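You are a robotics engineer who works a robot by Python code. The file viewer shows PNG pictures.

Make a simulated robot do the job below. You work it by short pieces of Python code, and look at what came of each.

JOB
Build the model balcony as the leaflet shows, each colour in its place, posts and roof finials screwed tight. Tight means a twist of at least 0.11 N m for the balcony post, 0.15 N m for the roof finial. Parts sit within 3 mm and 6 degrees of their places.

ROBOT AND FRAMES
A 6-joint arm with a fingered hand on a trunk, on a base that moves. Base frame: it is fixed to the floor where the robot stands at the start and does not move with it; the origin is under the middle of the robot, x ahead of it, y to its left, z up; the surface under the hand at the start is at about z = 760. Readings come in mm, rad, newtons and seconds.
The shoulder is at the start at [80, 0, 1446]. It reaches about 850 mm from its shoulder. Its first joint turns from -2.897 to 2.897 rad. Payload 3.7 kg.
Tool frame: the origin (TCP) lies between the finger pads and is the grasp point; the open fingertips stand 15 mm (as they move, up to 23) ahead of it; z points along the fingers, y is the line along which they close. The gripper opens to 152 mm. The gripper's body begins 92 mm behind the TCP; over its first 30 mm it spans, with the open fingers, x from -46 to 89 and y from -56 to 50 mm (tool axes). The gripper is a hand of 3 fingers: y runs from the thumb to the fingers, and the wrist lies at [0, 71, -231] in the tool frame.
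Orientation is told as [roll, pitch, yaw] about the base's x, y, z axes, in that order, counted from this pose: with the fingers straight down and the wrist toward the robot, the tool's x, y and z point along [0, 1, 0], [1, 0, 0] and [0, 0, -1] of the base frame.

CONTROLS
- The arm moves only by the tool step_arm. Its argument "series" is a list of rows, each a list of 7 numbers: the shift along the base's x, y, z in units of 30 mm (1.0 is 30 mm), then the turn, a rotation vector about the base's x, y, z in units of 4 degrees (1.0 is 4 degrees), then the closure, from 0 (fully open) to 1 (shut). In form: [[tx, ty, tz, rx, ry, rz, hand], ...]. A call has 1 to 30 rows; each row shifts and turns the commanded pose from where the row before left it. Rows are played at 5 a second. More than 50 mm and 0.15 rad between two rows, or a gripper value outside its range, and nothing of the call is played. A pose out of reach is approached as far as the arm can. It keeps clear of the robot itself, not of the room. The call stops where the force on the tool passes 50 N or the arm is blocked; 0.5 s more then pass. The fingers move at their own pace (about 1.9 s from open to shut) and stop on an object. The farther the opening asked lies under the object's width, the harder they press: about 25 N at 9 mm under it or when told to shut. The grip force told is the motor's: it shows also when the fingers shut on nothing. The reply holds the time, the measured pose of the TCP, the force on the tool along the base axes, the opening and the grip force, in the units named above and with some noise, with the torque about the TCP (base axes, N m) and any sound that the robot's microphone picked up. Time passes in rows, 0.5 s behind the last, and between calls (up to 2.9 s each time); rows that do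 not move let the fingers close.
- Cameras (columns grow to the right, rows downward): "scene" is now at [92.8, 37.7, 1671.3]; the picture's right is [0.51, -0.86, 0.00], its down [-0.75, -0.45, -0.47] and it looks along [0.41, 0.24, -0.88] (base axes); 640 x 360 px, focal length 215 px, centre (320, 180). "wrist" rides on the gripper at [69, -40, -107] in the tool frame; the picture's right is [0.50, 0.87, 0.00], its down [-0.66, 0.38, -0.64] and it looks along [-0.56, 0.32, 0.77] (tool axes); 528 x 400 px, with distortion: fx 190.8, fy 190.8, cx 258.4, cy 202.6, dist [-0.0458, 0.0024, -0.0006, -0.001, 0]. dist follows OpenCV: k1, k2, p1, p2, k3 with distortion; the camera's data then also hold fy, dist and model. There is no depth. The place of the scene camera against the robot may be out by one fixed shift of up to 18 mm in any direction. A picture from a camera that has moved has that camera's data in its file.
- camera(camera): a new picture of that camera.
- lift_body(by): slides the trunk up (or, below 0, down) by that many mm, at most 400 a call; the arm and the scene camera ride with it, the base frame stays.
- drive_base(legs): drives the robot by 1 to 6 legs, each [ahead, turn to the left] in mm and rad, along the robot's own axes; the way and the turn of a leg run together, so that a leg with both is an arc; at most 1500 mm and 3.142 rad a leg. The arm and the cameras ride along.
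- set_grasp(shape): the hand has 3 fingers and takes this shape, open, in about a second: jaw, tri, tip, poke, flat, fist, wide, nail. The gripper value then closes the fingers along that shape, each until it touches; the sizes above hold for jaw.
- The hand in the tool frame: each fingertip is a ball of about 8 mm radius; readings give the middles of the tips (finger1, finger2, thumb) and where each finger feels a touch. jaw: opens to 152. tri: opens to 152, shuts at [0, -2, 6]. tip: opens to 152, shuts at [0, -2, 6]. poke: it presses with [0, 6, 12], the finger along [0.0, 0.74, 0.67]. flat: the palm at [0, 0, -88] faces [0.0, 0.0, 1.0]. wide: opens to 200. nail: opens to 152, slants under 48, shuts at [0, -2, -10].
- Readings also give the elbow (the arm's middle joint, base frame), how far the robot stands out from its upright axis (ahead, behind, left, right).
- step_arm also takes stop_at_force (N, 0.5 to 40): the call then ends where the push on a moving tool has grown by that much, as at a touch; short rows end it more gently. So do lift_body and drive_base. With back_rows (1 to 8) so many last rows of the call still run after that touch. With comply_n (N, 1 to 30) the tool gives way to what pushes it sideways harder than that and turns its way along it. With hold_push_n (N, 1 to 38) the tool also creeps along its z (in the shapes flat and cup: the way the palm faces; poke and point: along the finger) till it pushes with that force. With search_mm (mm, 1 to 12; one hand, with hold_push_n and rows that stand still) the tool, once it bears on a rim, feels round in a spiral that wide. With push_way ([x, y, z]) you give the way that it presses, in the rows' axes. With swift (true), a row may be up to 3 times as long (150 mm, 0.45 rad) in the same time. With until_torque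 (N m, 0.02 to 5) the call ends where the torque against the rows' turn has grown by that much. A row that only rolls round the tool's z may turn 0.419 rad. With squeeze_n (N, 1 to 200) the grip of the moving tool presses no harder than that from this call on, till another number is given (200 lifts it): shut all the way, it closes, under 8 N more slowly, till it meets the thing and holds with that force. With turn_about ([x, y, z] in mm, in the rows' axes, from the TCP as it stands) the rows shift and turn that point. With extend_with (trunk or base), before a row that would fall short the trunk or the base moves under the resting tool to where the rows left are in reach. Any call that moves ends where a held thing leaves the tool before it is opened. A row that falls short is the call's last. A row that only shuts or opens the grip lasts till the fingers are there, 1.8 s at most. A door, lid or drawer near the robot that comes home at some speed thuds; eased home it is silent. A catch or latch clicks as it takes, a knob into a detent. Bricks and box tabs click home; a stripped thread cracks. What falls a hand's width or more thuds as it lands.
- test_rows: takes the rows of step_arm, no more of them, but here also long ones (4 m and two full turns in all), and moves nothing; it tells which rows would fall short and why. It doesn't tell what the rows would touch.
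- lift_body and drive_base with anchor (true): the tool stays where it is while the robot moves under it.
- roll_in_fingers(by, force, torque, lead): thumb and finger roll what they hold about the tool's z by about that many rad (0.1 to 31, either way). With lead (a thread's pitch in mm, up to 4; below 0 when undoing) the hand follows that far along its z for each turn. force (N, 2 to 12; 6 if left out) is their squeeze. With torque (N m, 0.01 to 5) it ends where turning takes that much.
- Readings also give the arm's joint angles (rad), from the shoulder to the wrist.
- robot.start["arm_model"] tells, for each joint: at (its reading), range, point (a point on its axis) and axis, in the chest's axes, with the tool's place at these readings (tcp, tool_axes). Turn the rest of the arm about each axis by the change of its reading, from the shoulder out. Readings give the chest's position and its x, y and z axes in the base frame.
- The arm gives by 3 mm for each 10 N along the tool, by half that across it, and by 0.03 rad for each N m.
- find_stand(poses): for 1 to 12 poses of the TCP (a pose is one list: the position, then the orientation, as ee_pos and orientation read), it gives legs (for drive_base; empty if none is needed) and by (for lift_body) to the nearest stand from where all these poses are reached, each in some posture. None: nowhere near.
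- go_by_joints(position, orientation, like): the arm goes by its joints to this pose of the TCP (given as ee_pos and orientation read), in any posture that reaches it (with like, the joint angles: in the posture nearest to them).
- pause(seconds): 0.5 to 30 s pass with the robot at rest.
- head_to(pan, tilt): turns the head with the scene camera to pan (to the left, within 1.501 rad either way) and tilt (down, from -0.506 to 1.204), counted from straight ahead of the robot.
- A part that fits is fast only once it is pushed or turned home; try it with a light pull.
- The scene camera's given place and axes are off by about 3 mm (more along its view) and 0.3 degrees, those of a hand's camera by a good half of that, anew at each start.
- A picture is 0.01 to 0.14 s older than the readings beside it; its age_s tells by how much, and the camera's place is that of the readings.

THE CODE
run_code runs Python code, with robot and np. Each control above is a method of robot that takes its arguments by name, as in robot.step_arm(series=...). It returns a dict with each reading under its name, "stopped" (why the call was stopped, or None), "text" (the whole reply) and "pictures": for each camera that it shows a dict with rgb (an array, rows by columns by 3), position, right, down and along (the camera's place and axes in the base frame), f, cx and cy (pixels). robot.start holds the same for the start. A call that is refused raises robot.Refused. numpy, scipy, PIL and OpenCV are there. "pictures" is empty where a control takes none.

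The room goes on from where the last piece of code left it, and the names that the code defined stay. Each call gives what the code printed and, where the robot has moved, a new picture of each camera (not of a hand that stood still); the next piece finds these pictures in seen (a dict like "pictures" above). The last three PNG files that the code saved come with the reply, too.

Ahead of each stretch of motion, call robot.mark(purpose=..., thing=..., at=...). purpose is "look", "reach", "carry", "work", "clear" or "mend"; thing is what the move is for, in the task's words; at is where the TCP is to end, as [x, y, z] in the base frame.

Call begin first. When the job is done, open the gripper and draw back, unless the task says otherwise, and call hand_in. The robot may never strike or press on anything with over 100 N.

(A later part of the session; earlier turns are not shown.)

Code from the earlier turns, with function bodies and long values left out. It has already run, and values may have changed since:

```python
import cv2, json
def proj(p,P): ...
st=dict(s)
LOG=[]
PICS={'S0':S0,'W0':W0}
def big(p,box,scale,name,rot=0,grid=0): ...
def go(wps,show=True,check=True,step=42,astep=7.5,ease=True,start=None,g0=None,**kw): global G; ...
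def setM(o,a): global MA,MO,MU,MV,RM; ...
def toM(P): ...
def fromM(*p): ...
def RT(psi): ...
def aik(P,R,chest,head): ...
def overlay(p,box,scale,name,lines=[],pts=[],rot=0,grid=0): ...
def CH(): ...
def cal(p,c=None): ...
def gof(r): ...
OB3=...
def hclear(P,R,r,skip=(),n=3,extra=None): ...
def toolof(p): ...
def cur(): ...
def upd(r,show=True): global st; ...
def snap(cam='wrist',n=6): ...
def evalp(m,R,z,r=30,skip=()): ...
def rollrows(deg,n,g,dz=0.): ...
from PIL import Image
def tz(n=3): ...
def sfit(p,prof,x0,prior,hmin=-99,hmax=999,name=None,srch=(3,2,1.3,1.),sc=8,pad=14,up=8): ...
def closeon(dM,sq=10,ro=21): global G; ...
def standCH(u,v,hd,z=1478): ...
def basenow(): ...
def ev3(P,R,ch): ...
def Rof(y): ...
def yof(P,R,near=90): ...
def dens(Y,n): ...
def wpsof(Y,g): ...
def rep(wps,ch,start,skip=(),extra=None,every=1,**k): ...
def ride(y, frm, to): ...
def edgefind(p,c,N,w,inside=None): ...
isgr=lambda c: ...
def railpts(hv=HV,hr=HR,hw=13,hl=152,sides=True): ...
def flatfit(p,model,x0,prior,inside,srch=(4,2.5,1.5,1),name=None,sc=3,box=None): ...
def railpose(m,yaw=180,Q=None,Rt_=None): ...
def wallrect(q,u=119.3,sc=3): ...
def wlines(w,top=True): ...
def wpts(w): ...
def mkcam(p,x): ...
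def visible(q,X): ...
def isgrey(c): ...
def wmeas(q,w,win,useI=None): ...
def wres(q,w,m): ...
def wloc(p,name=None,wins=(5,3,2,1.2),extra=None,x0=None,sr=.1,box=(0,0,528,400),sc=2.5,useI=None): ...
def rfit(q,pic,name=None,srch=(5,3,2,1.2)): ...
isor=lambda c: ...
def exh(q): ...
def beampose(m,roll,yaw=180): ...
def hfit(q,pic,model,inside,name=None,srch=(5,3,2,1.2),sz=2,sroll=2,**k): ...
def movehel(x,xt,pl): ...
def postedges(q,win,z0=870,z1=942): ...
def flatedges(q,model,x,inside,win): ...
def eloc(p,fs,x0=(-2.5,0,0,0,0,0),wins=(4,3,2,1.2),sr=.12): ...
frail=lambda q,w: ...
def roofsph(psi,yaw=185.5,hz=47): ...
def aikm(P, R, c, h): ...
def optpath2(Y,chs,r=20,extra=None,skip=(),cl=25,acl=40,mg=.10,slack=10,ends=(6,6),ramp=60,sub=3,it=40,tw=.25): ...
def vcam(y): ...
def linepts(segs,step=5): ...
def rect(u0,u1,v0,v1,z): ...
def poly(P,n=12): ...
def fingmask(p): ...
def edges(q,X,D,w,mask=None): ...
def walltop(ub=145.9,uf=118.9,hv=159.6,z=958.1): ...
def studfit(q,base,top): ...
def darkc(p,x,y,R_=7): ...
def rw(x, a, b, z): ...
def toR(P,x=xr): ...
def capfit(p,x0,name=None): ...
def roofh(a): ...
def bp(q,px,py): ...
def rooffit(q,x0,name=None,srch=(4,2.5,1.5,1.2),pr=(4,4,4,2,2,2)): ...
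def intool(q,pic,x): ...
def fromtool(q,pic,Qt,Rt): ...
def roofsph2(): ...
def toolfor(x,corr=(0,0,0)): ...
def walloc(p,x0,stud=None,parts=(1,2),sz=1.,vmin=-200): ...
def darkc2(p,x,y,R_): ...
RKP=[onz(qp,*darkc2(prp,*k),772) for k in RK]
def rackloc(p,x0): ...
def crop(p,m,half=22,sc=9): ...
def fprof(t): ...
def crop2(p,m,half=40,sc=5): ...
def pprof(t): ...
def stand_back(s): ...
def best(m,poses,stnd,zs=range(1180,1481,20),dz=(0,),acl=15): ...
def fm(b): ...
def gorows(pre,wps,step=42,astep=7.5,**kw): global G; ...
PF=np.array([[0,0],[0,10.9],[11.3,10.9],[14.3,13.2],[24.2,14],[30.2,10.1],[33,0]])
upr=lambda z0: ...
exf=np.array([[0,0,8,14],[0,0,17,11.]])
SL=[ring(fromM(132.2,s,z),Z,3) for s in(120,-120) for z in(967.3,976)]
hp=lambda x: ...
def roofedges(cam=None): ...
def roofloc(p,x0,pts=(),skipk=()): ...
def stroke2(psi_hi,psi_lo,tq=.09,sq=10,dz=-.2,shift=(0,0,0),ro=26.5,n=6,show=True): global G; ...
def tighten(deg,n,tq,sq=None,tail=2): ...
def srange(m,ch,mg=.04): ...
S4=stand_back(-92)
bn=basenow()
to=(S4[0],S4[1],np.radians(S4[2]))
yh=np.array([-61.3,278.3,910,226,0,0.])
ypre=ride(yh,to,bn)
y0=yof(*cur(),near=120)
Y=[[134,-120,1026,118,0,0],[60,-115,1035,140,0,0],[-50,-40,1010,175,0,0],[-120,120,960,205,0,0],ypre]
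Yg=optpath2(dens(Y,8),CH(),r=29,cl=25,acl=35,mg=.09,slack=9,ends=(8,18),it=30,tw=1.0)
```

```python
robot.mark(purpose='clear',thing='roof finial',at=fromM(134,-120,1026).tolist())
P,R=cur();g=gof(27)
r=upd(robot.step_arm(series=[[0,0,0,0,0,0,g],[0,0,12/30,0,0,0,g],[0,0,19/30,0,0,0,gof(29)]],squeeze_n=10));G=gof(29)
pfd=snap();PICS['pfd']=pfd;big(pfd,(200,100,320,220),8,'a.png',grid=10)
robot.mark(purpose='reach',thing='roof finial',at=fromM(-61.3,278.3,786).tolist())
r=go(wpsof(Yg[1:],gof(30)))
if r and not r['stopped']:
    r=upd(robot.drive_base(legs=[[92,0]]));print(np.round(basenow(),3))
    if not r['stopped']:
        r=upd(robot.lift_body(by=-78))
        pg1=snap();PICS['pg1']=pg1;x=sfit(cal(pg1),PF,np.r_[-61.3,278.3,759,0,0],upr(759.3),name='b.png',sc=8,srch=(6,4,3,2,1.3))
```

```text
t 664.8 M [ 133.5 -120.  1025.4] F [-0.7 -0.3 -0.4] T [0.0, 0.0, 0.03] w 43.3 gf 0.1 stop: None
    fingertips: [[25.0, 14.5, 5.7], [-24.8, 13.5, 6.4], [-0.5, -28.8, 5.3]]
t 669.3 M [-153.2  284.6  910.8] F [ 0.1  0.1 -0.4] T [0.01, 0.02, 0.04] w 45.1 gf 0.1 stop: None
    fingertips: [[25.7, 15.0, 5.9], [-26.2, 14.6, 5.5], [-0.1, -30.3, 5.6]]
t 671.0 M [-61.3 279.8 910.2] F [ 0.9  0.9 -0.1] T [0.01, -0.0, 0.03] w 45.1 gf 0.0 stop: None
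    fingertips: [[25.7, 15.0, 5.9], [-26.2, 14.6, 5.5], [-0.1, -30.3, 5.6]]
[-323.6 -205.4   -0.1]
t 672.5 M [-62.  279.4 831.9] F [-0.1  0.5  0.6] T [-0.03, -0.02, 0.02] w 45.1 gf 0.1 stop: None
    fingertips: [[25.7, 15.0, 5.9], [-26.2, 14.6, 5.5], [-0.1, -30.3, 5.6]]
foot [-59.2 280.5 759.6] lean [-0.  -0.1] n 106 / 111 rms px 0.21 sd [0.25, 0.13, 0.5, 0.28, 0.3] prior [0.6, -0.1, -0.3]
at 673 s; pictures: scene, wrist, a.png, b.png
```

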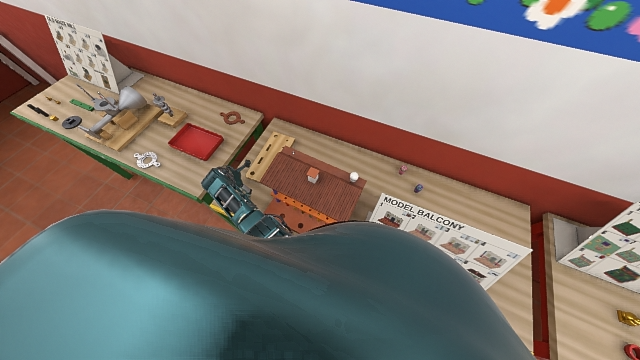

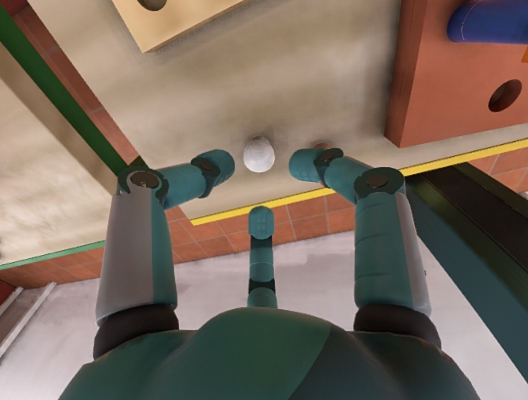

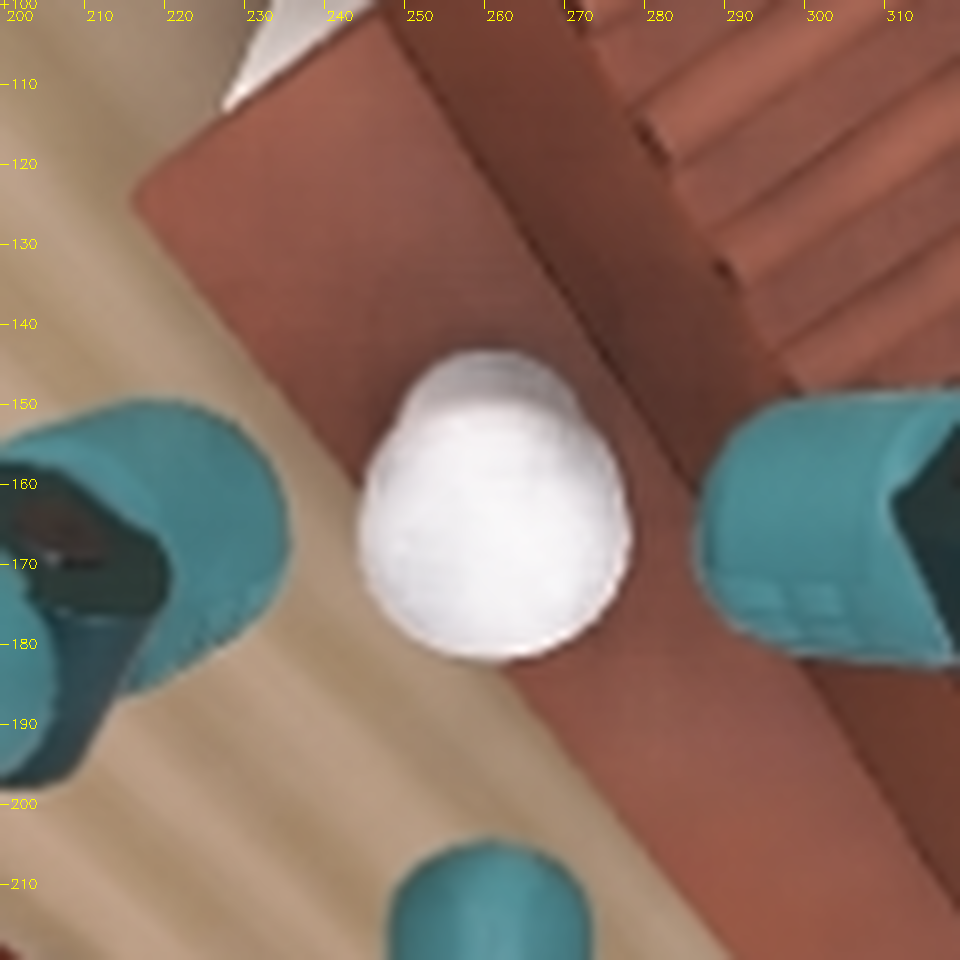

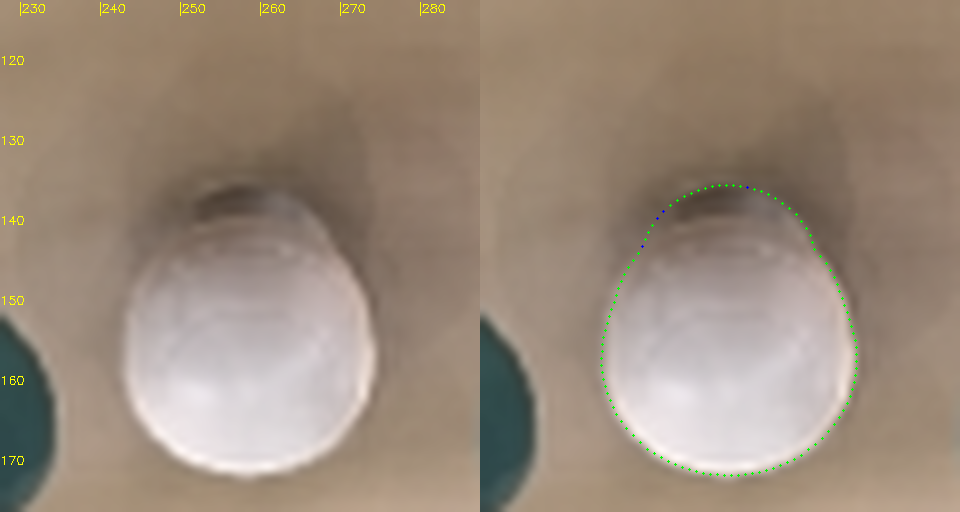

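```python
R=RT(226)
r=go([(fromM(-59.2,280.5,808),R,gof(29)),(fromM(-59.2,280.5,786),R,gof(28))],step=22)
p=snap(n=3);x=sfit(cal(p),PF,np.r_[-59.2,280.5,759,0,0],upr(759.4),name='a.png',sc=6,srch=(4,3,2,1.3));d=x[:2]-toM(cur()[0])[:2];print(d)
if np.linalg.norm(d)<3:
    r=closeon([*d,0],sq=10,ro=27)
    pgg=snap(n=4);PICS['pgg']=pgg;xg_=sfit(cal(pgg),PF,x,lambda x:[(x[2]-760)/1,x[3]/.03,x[4]/.03],name='b.png',sc=6,srch=(4,3,2,1.3))
```

```text
t 673.8 M [-58.1 280.1 786. ] F [-0.   0.8 -0.2] T [0.02, -0.02, 0.01] w 41.7 gf 0.0 stop: None
    fingertips: [[24.3, 14.1, 5.1], [-23.1, 13.1, 5.8], [-0.7, -28.7, 5.7]]
foot [-55.5 279.3 760.2] lean [ 0.1 -0.1] n 132 / 142 rms px 0.29 sd [0.25, 0.11, 0.35, 0.34, 0.25] prior [1.5, 0.5, -0.3]
[ 2.7 -0.8]
t 675.1 M [-56.6 278.8 785.1] F [-0.2  0.1  0.5] T [0.01, -0.0, 0.01] w 24.1 gf 6.9 stop: None
    fingertips: [[16.9, 10.7, 6.4], [-16.7, 9.6, 5.6], [-0.1, -19.8, 6.3]] | touch: [[12.3, 7.3, 5.7], [-11.0, 6.5, 6.1], [0.5, -14.0, 6.0]]
foot [-54.5 278.1 759.3] lean [0.  0.1] n 117 / 142 rms px 0.27 sd [0.27, 0.14, 0.47, 0.78, 0.44] prior [-0.7, 0.0, 0.1]
at 675 s; pictures: scene, wrist, a.png, b.png
```

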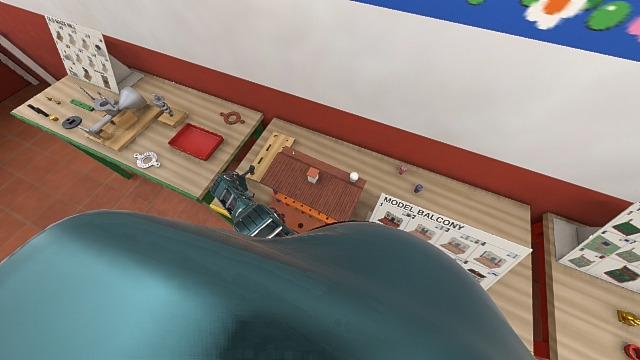

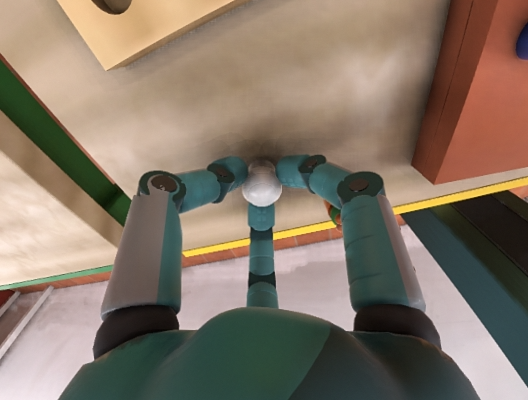

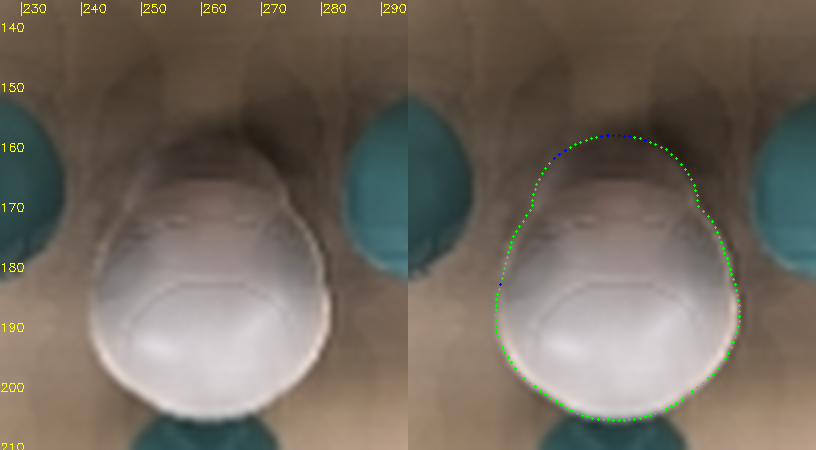

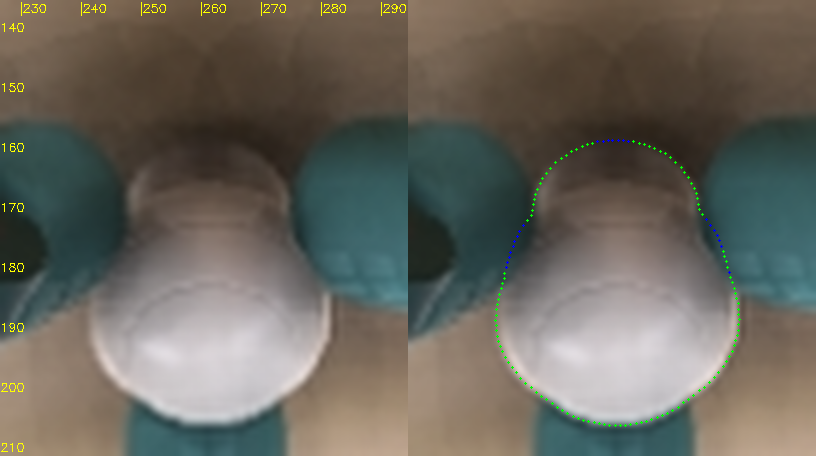

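```python
OB3.pop('fin1',None)
robot.mark(purpose='carry',thing='roof finial',at=fromM(132.2,120,1002).tolist())
r=upd(robot.lift_body(by=78))
y0=yof(*cur(),near=226);print([evalp((134.5,120,z),RT(ps),1478.5) for z in(1027,998) for ps in (206,208,210)])
Y=np.array([y0,[-10,275,940,222,0,0],[60,235,1010,217,0,0],[110,170,1030,212,0,0],[135,120.5,1027,208,0,0]])
rep(wpsof(Y[1:],1),CH(),cur(),extra=exf,g0=1)
```

```text
t 676.6 M [-56.  278.3 863.2] F [-0.8 -0.1  0.5] T [0.02, 0.02, -0.02] w 23.8 gf 6.9 stop: None
    fingertips: [[16.9, 10.7, 6.4], [-16.7, 9.6, 5.6], [-0.1, -19.8, 6.3]] | touch: [[12.3, 7.7, 5.8], [-11.4, 7.1, 6.2], [0.5, -14.1, 6.1]]
['0.14/e205/a172', '0.10/e205/a171', '0.06/e206/a171', '0.16/e201/a155', '0.12/e201/a155', '0.08/e202/a155']
0 [-46, 280, 882, 225, 0, 0] lim 0.29 dq 0.00 e139 (131, 'roofP') [(58, 'roofP', 'f0_0'), (71, 'orange', 'held')]
1 [-27, 280, 915, 223, 0, 0] lim 0.45 dq 0.16 e144 (154, 'roofP') [(53, 'roofP', 'f0_1'), (61, 'roofP2', 'f0_1')]
2 [-7, 274, 944, 222, 0, 0] lim 0.40 dq 0.13 e152 (175, 'roofP') [(49, 'roofP2', 'f0_1'), (50, 'roofP', 'f0_1')]
3 [17, 262, 973, 220, 0, 0] lim 0.33 dq 0.12 e161 (196, 'roofP2') [(49, 'roofP2', 'f0_1'), (54, 'roofP', 'f0_1')]
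4 [42, 247, 998, 218, 0, 0] lim 0.27 dq 0.09 e173 (202, 'chimP') [(52, 'roofP2', 'f0_1'), (54, 'roofP3', 'f0_1')]
5 [67, 229, 1014, 216, 0, 0] lim 0.23 dq 0.06 e184 (197, 'chimP') [(45, 'roofP3', 'f0_2'), (50, 'roofP2', 'f0_2')]
6 [90, 201, 1025, 214, 0, 0] lim 0.18 dq 0.08 e193 (190, 'chimP') [(33, 'roofP3', 'held'), (37, 'roofP2', 'held')]
7 [111, 169, 1030, 212, 0, 0] lim 0.14 dq 0.07 e200 (182, 'chimP') [(21, 'roofP3', 'held'), (26, 'roofP2', 'held')]
8 [128, 136, 1029, 209, 0, 0] lim 0.11 dq 0.07 e205 (174, 'chimP') [(27, 'wsL', 'held'), (29, 'roofP3', 'held')]
9 [135, 121, 1027, 208, 0, 0] lim 0.10 dq 0.03 e206 (170, 'chimP') [(22, 'wsL', 'held'), (31, 'roofP', 'held')]
at 677 s; pictures: scene, wrist
```

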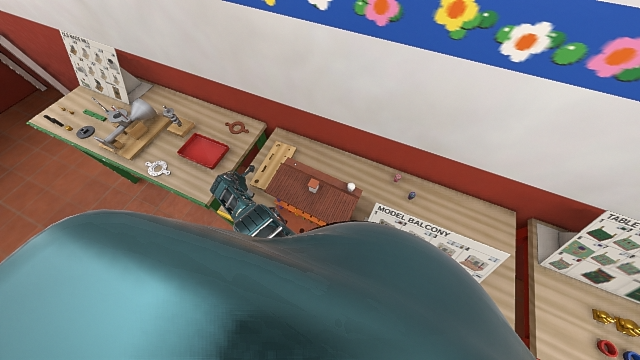

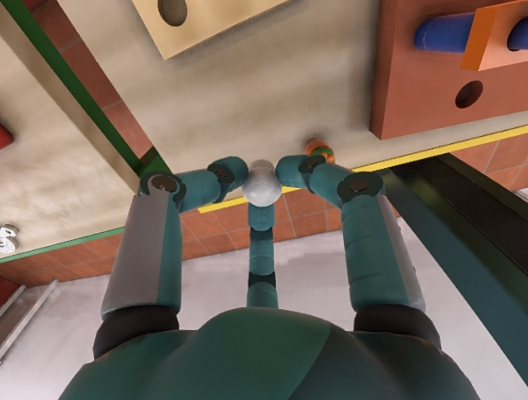

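```python
r=go(wpsof(Y[1:],1),squeeze_n=10)
pg4=snap();PICS['pg4']=pg4;big(pg4,(225,125,295,215),10,'b.png',grid=5)
q=mkcam(pg4,np.array([-2.5,0,-.6,0,0,0]));X,D,K=roofedges(q['position']);overlay(q,(0,0,528,400),2.2,'a.png',SL+[X[K==k] for k in(1,2,3)],grid=40)
```

```text
t 678.9 M [ 134.6  121.3 1026.4] F [ 0.2 -0.3  0.3] T [0.01, 0.01, 0.0] w 24.4 gf 10.2 stop: None
    fingertips: [[16.9, 10.7, 6.4], [-16.7, 9.6, 5.6], [-0.4, -18.9, 6.3]] | touch: [[11.7, 6.9, 5.7], [-11.4, 6.9, 5.8], [1.4, -14.1, 6.3]]
at 679 s; pictures: scene, wrist, b.png, a.png
```

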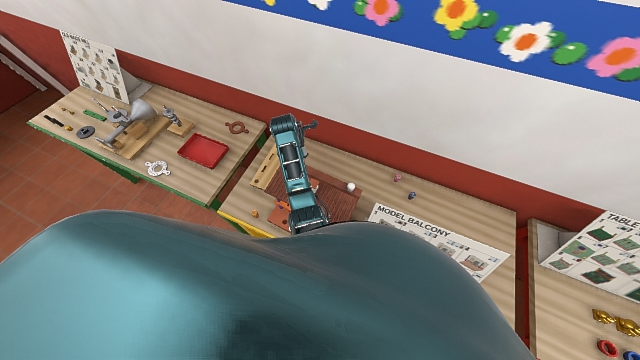

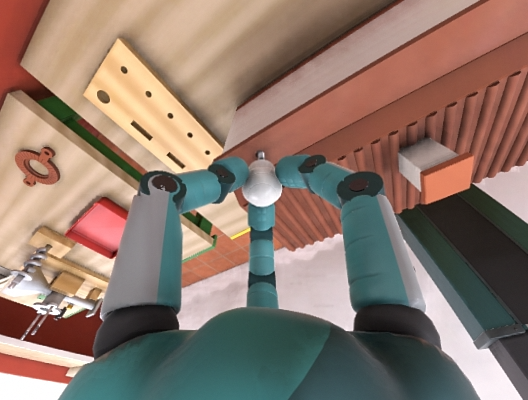

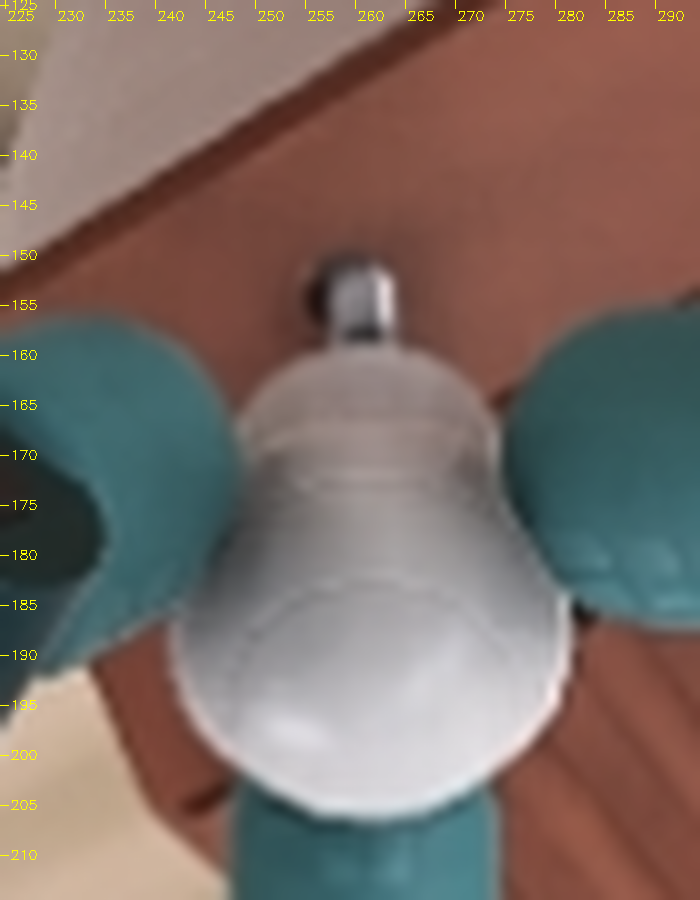

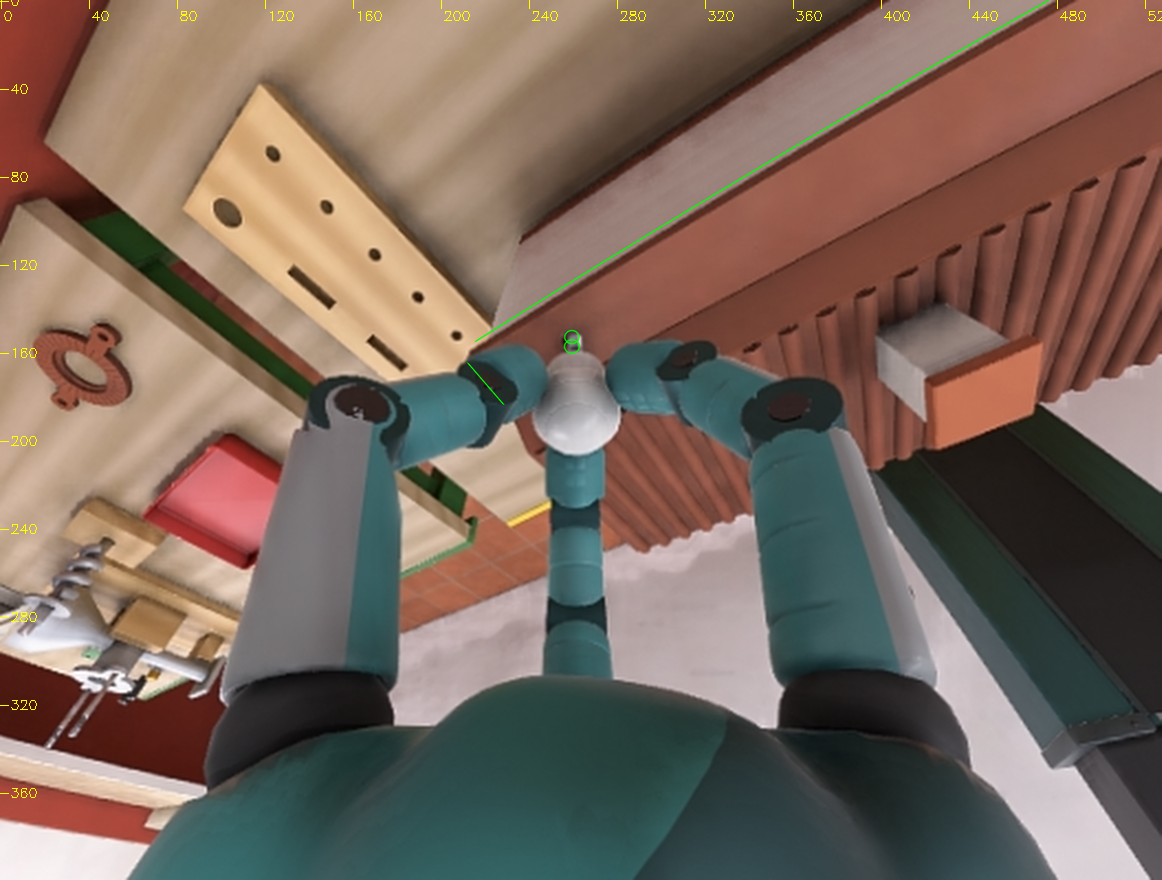

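```python
pts=[((132.2,120,967.3),(260.7,154.2),.3)]
for P_,R_ in zip(RKP,(6,6,5,10)):
    c=proj(q,P_)[0];pts.append((tuple(toM(P_)),darkc2(pg4,*darkc2(pg4,*c,R_),R_),.5))
qf=roofloc(pg4,np.array([-1.5,0,-.7,0,0,0]),pts,skipk=(2,3))
P,R=toolof(pg4);PFb=PF+np.c_[np.zeros(7),[0,.2,.2,.2,.2,.2,0]]
for sl in (.004,.03):x=sfit(qf,PFb,np.r_[toM(P)+qf['corr']-[0,0,26],0,0],lambda x:np.r_[(x[2]-toM(P)[2]-qf['corr'][2]+26)/.3,x[3]/sl,x[4]/sl],name='c.png',sc=7,srch=(4,3,2,1.3))
print(toM(P)+qf['corr'])
```

```text
corr [-1.01, -0.76, 0.09, 0.02, -0.36, 0.0] {1: (56, 0.05)} [0.2, -0.3, -0.5, 0.0, -0.4, 0.4, -0.7, -0.1, 0.3, -0.1, 0.1, -0.2, 0.7, 0.1, -2.4, 0.0] sd [0.77, 0.57, 1.18, 0.13, 0.16, 0.09]
foot [ 133.3  119.1 1001.2] lean [-0.1  0.1] n 119 / 142 rms px 0.29 sd [0.22, 0.15, 0.36, 0.29, 0.23] prior [2.4, -0.5, 0.3]
foot [ 133.2  119.2 1000.6] lean [-1.4  0.8] n 122 / 142 rms px 0.32 sd [0.18, 0.16, 0.3, 0.67, 0.53] prior [0.4, -0.8, 0.5]
[ 133.6  120.5 1026.5]
at 679 s; pictures: c.png
```

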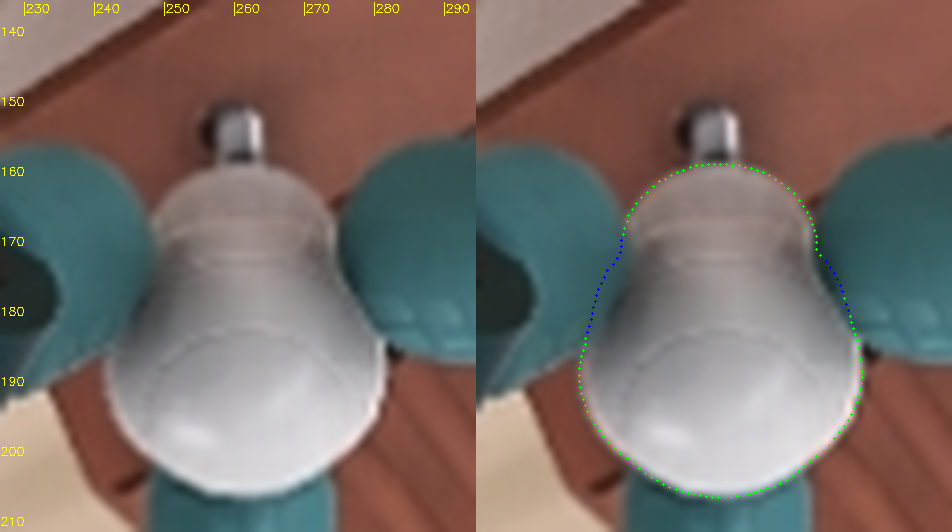

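```python
rows=[[*(RM@np.array([-1.0,.8,-4.])/30).tolist(),0,0,0,1]]+[[0,0,-4.7/30,0,0,0,1]]*3+[[0,0,-2.4/30,0,0,0,1]]*7
r=upd(robot.step_arm(series=rows,stop_at_force=3))
pg5=snap();PICS['pg5']=pg5;big(pg5,(215,110,310,225),7,'a.png',grid=5)
pts=[]
for P_,R_ in zip(RKP,(6,6,5,10)):
    c=proj(mkcam(pg5,qf['x']),P_)[0];pts.append((tuple(toM(P_)),darkc2(pg5,*darkc2(pg5,*c,R_),R_),.3))
qf5=roofloc(pg5,qf['x'],pts,skipk=(2,3));P=toolof(pg5)[0]
x=sfit(qf5,PFb,np.r_[toM(P)+qf5['corr']+[0,-1,-26],0,0],lambda x:np.r_[(x[2]-toM(P)[2]-qf5['corr'][2]+26)/.5,x[3]/.02,x[4]/.02],srch=(4,3,2,1.3))
```

```text
t 681.5 M [133.1 121.9 998.9] F [ 0.1 -0.5  0.9] T [0.01, -0.03, 0.02] w 24.4 gf 9.8 stop: stopped in row 10: the force on the tool changed by as much as was asked; the commanded pose now lies on the row's line, as far along as the tool got
    fingertips: [[16.9, 10.7, 6.4], [-16.7, 9.6, 5.6], [-0.4, -18.9, 6.3]] | touch: [[12.1, 7.5, 5.9], [-11.8, 6.6, 5.8], [0.6, -13.4, 5.4]] | stopped in row 10: the force on the tool changed by as much as was asked; the commanded pose now lies on the row's line, as far along as the tool got
corr [0.05, 0.72, 0.39, 0.09, -0.1, 0.15] {1: (45, 0.06)} [-0.5, -0.1, 0.2, 0.4, -1.1, -0.5, 0.8, -0.2, 0.3, 0.4, 0.2, 0.6, -0.7, 1.0] sd [0.74, 1.43, 0.97, 0.16, 0.14, 0.15]
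foot [132.7 120.4 973.6] lean [-1.5  0.9] n 121 / 143 rms px 0.31 sd [0.21, 0.17, 0.45, 0.79, 0.56] prior [0.6, -1.3, 0.8]
at 681 s; pictures: scene, wrist, a.png
```

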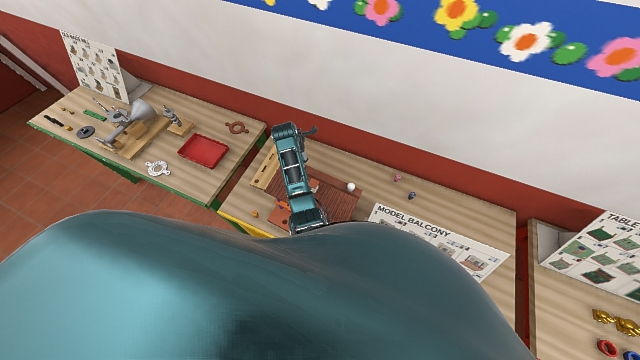

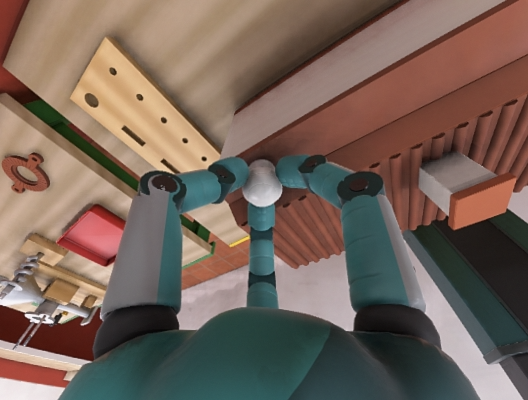

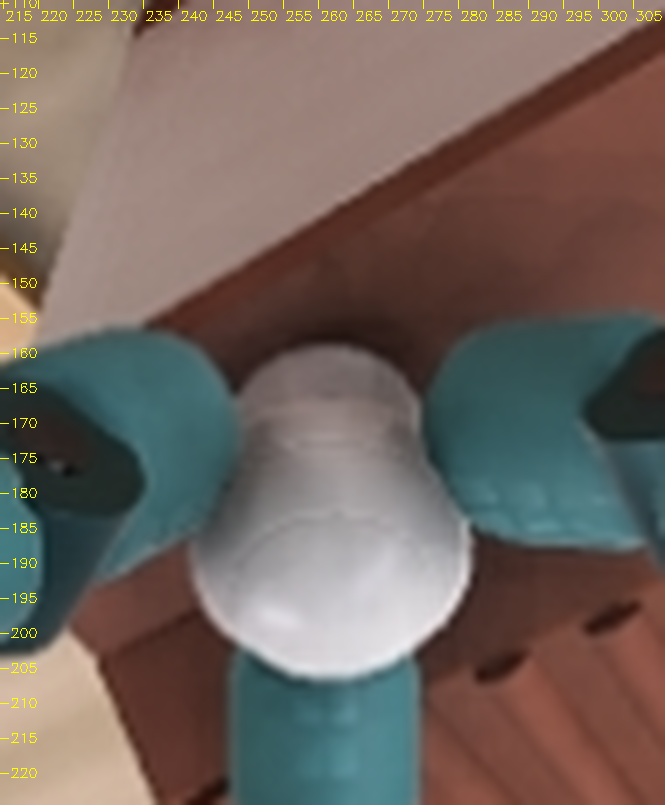

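```python
robot.mark(purpose='work',thing='roof finial',at=fromM(132.2,120,995).tolist())
print([evalp((133,121.5,z),RT(ps),1478.5) for z in(999,995) for ps in (94,98,104,115)])
r=upd(robot.step_arm(series=rollrows(-110,7,1,-.9),until_torque=.1));print(np.round(yof(*cur(),near=90),1))
pA=snap(n=4);big(pA,(215,110,310,225),7,'a.png',grid=5)
```

```text
['0.00/e270/a207', '0.09/e264/a207', '0.13/e257/a206', '0.18/e244/a197', '-0.06/e273/a203', '0.05/e266/a203', '0.15/e257/a202', '0.19/e245/a195']
t 683.3 M [134.  120.9 996.9] F [-1.1 -2.5  2. ] T [0.02, -0.02, 0.02] w 24.6 gf 10.5 stop: None
    fingertips: [[16.9, 10.7, 6.4], [-16.7, 9.6, 5.6], [-0.4, -18.9, 6.3]] | touch: [[11.6, 6.8, 5.7], [-12.4, 7.7, 5.9], [0.5, -13.9, 5.5]]
[134.  120.9 996.9  98.    0.2  -0.3]
at 683 s; pictures: scene, wrist, a.png
```

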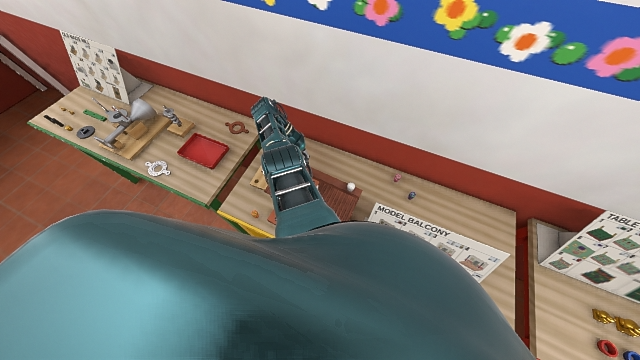

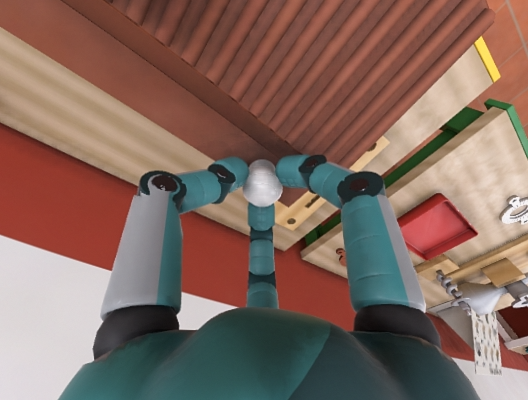

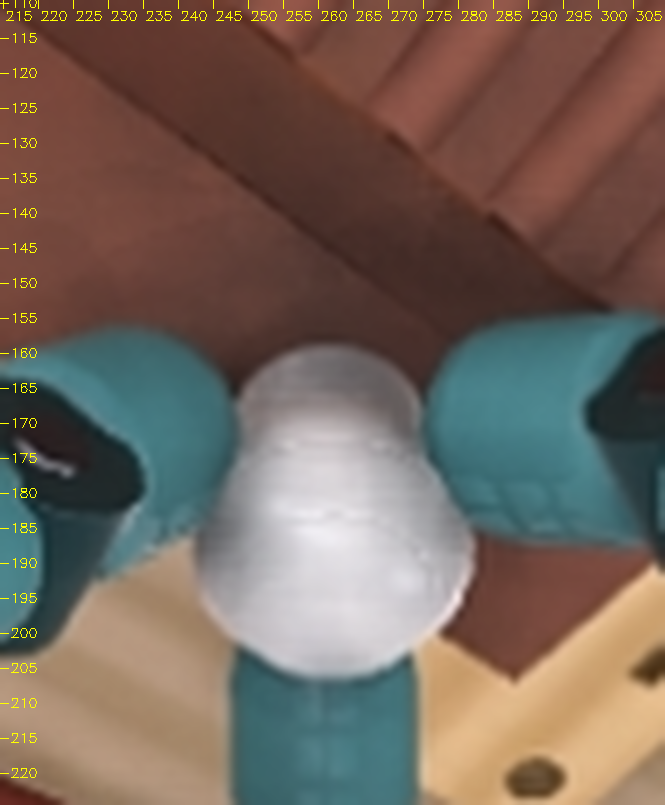

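```python
ns=1
for i in range(7):
    r=stroke2(208,99,dz=-.2,shift=(-.2,-.4,0) if i==0 else (0,0,0),n=7);ns+=1
    if r['stopped'] or r['ft_torque'][2]>.09:break
p=snap(n=4);pB=p
a=np.hstack([cv2.resize(x_['rgb'][110:225,215:310],None,fx=6,fy=6,interpolation=cv2.INTER_LANCZOS4) for x_ in(pA,pB)]);Image.fromarray(a).save('a.png')
```

```text
t 687.2 689.2 gf 10.6 9.6 rt [20.0, 19.3, 18.9] Tz -0.01 0.03 F [-0.3, 0.0, -0.2] [0.4, -2.4, -0.3] psi 99 [132.8 121.  997.6] None 
t 693.6 695.5 gf 7.1 10.0 rt [20.0, 20.8, 18.9] Tz 0.0 0.05 F [1.6, 1.3, 0.2] [0.2, -2.3, -1.2] psi 99 [133.5 119.8 997.2] None 
t 699.4 701.8 gf 7.1 9.8 rt [20.0, 20.8, 19.9] Tz -0.04 0.0 F [1.0, -0.1, 0.1] [0.0, -0.2, 0.5] psi 99 [133.3 122.2 998.3] None 
t 706.3 708.2 gf 7.6 6.6 rt [19.7, 18.5, 20.1] Tz 0.02 0.01 F [0.2, -0.2, 2.9] [0.8, 0.1, 0.4] psi 99 [132.8 119.4 997.8] None 
t 712.1 714.1 gf 7.3 7.2 rt [19.4, 18.5, 19.6] Tz -0.02 0.01 F [-0.6, 0.0, -0.1] [1.2, -0.0, 0.0] psi 99 [133.2 121.  997.6] None 
t 717.8 720.1 gf 7.2 7.1 rt [19.9, 18.5, 19.6] Tz 0.0 0.0 F [-0.6, -0.4, 0.0] [0.7, -0.1, 1.3] psi 99 [132.7 121.1 997.9] None 
t 724.1 726.2 gf 7.1 7.8 rt [19.9, 18.5, 20.3] Tz -0.01 0.03 F [-0.7, 0.1, -0.1] [1.4, -2.2, -0.1] psi 99 [133.8 120.9 998. ] None
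at 726 s; pictures: scene, wrist, a.png
```

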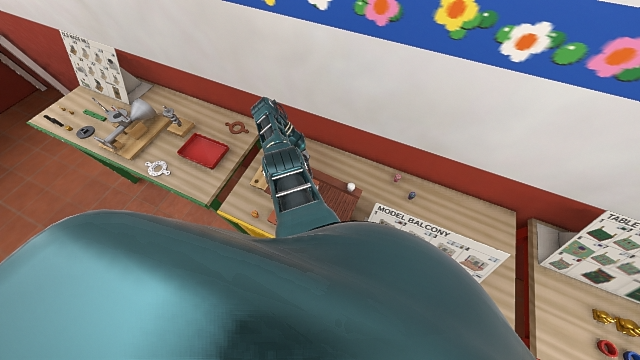

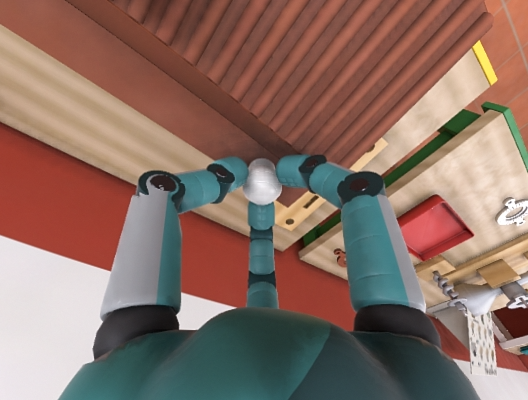

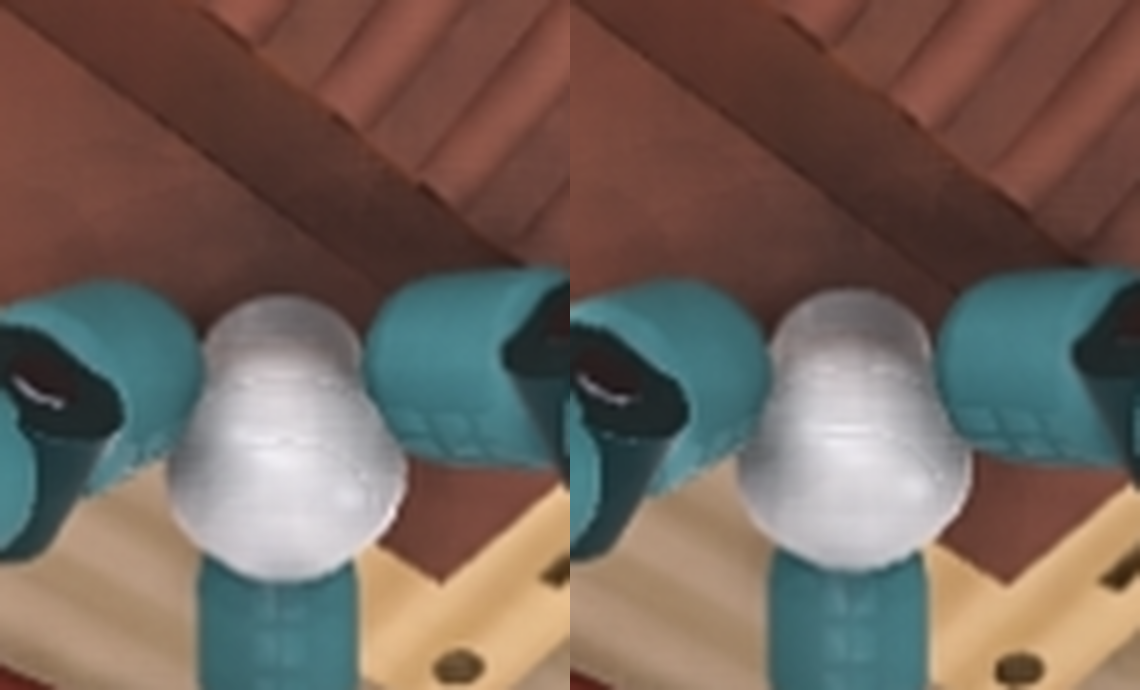

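```python
for i in range(9):
    r=stroke2(208,99,dz=-.4 if toM(cur()[0])[2]>995.3 else 0,shift=(0,0,-1.) if i==0 else (0,0,0),n=7);ns+=1
    if r['stopped'] or r['ft_torque'][2]>.09:break
print(ns);p=snap(n=4);big(p,(215,110,310,225),7,'a.png',grid=5)
```

```text
t 730.2 732.1 gf 9.8 10.5 rt [20.3, 18.5, 19.6] Tz 0.0 0.03 F [-0.3, -0.2, 0.6] [1.2, -0.2, 0.5] psi 99 [134.1 121.1 996.6] None 
t 736.1 738.0 gf 9.8 9.8 rt [19.5, 19.7, 18.5] Tz -0.01 0.02 F [0.4, -1.0, -0.5] [1.3, -2.7, 1.4] psi 99 [133.  120.6 996.2] None 
t 741.8 743.9 gf 9.8 10.0 rt [19.5, 19.3, 18.5] Tz -0.01 -0.01 F [0.9, -0.4, -0.4] [1.0, -0.7, 0.5] psi 99 [133.7 119.7 995.4] None 
t 747.8 750.4 gf 10.2 9.9 rt [19.5, 19.3, 18.5] Tz 0.01 0.01 F [-0.5, 0.7, 0.6] [0.6, -2.1, 2.7] psi 99 [132.9 121.6 994.4] None 
t 754.8 756.7 gf 10.0 10.2 rt [19.6, 19.3, 18.5] Tz -0.02 -0.03 F [1.1, 0.6, 0.9] [-0.0, -0.9, 0.2] psi 99 [133.6 121.2 993.7] None 
t 760.5 762.7 gf 7.5 9.7 rt [19.6, 19.3, 20.1] Tz 0.02 0.08 F [-1.2, 0.9, 0.2] [1.8, 0.0, 0.1] psi 101 [133.8 120.9 993.1] stopped in row 7: the torque grew by the amount asked; the commanded pose is now the measured one 
14
at 763 s; pictures: scene, wrist, a.png
```

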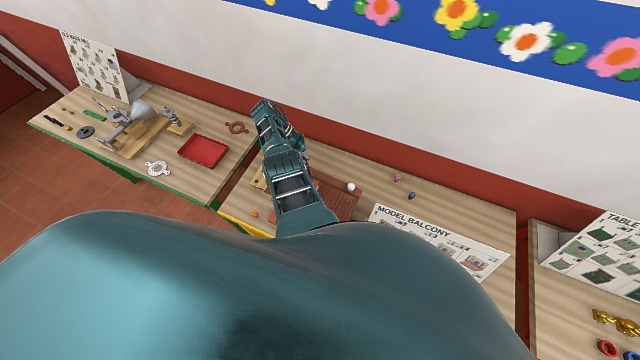

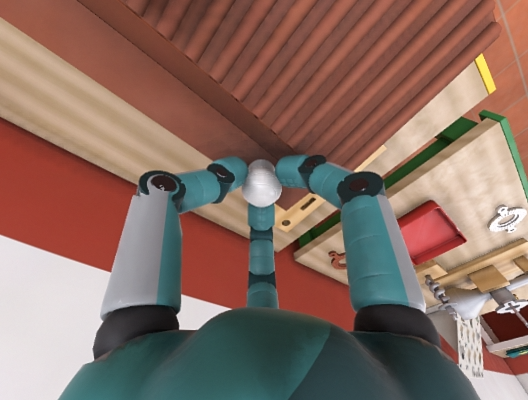

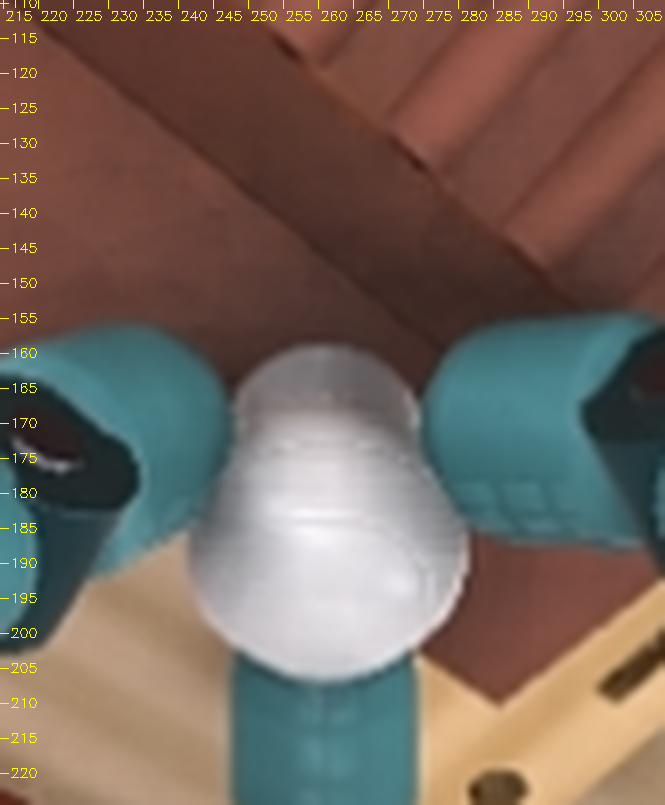

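```python
t=robot.test_rows(series=rollrows(-6,3,1,0))['text'];print(t,robot.test_rows(series=rollrows(-12,4,1,0))['text'],[evalp(toM(cur()[0]),RT(ps),1478.5) for ps in(101,98,95,92)])
if 'every row' in t:
    r=tighten(5.5,3,.25,sq=18);T=tz(2)
```

```text
every row is in reach
fingertips at the last pose, as now bent (base frame): [[571.0, 298.0, 988.0], [602.0, 312.0, 988.0], [599.0, 278.0, 988.0]] every row is in reach
fingertips at the last pose, as now bent (base frame): [[571.0, 300.0, 988.0], [603.0, 311.0, 988.0], [597.0, 277.0, 988.0]] ['0.14/e259/a201', '0.09/e263/a201', '0.02/e268/a201', '-0.07/e273/a202']
t 763.7 gf 17.8 T [0.02, -0.04, 0.19] F [1.1, 1.0, 0.3] psi 95.4 None  []
[0.14, 0.19] 0.165
at 765 s; pictures: scene, wrist
```

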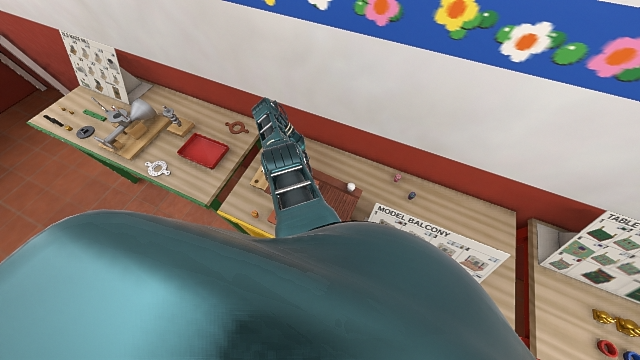

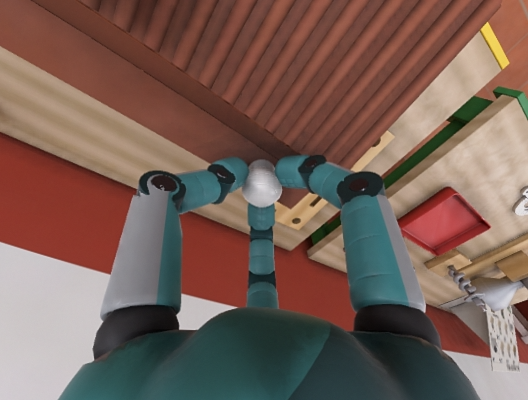

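```python
r=tighten(4,2,.2);T=tz(2)
```

```text
t 766.0 gf 17.9 T [0.02, -0.01, 0.18] F [1.3, 0.2, 0.3] psi 91.3 None  []
[0.18, 0.18] 0.18
at 767 s; pictures: scene, wrist
```

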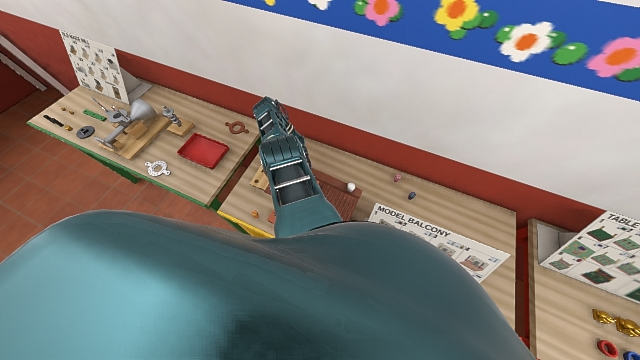

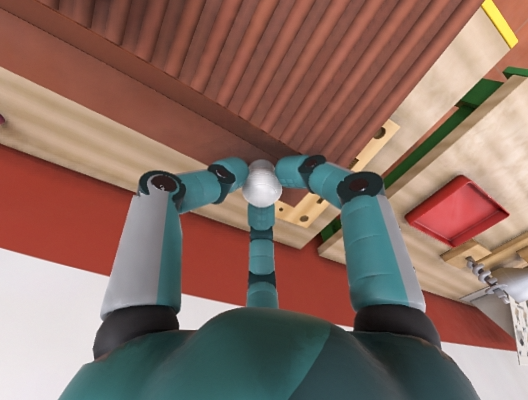

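```python
for d in (4,7,10):print(d,robot.test_rows(series=rollrows(-d,3,1,0))['text'].split('\n')[0])
print(st['joint angles'],st['trunk travel left (down, up)'],toM(cur()[0]))
for i,r_ in enumerate(LOG):
    if 200<(r_.get('time_s') or 0)<345 and r_.get('ft_torque') and abs(r_['ft_torque'][2])>.085: print(i,r_['time_s'],r_['ft_torque'][2],round(np.degrees(r_['orientation'][2]),1),r_['grasp_force'],(r_.get('stopped') or '')[:30])
```

```text
4 every row is in reach
7 every row is in reach
10 would fall short: row 2 (row 2: the arm is stretched; short by 2.0 mm and 0.052 rad; no clear posture reaches the last pose from here; it does with the tool turned by [0.506, 0.105, 0.0] rad about the base axes; with extend_with the robot looks for a place from which the rows are in reach)
[-0.874, 0.974, 0.0, 0.391, -0.496, -1.862, -0.799] [-837.0, 3.0] [133.8 122.5 993.5]
76 248.9 0.15 65.8 24.7 
77 251.7 0.14 62.0 24.8 
78 254.8 0.2 52.1 25.2
at 767 s; pictures: scene, wrist
```

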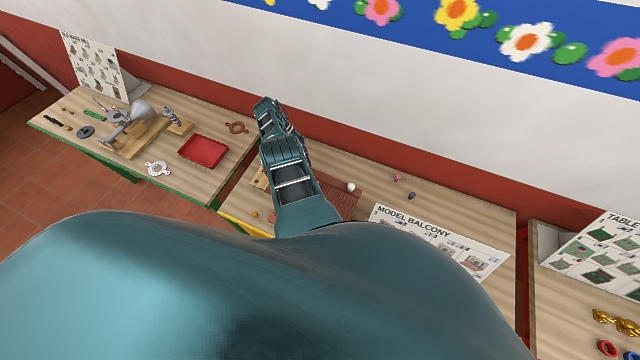

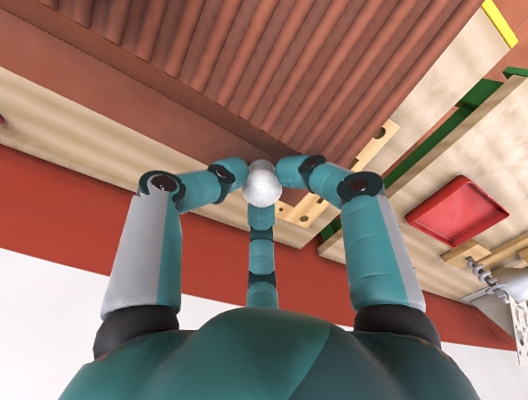

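```python
r=tighten(6,3,.12);T=tz(3)
```

```text
t 768.5 gf 17.7 T [0.02, -0.01, 0.2] F [3.5, 2.0, 0.1] psi 87.1 None  []
[0.21, 0.23, 0.23] 0.223
at 770 s; pictures: scene, wrist
```

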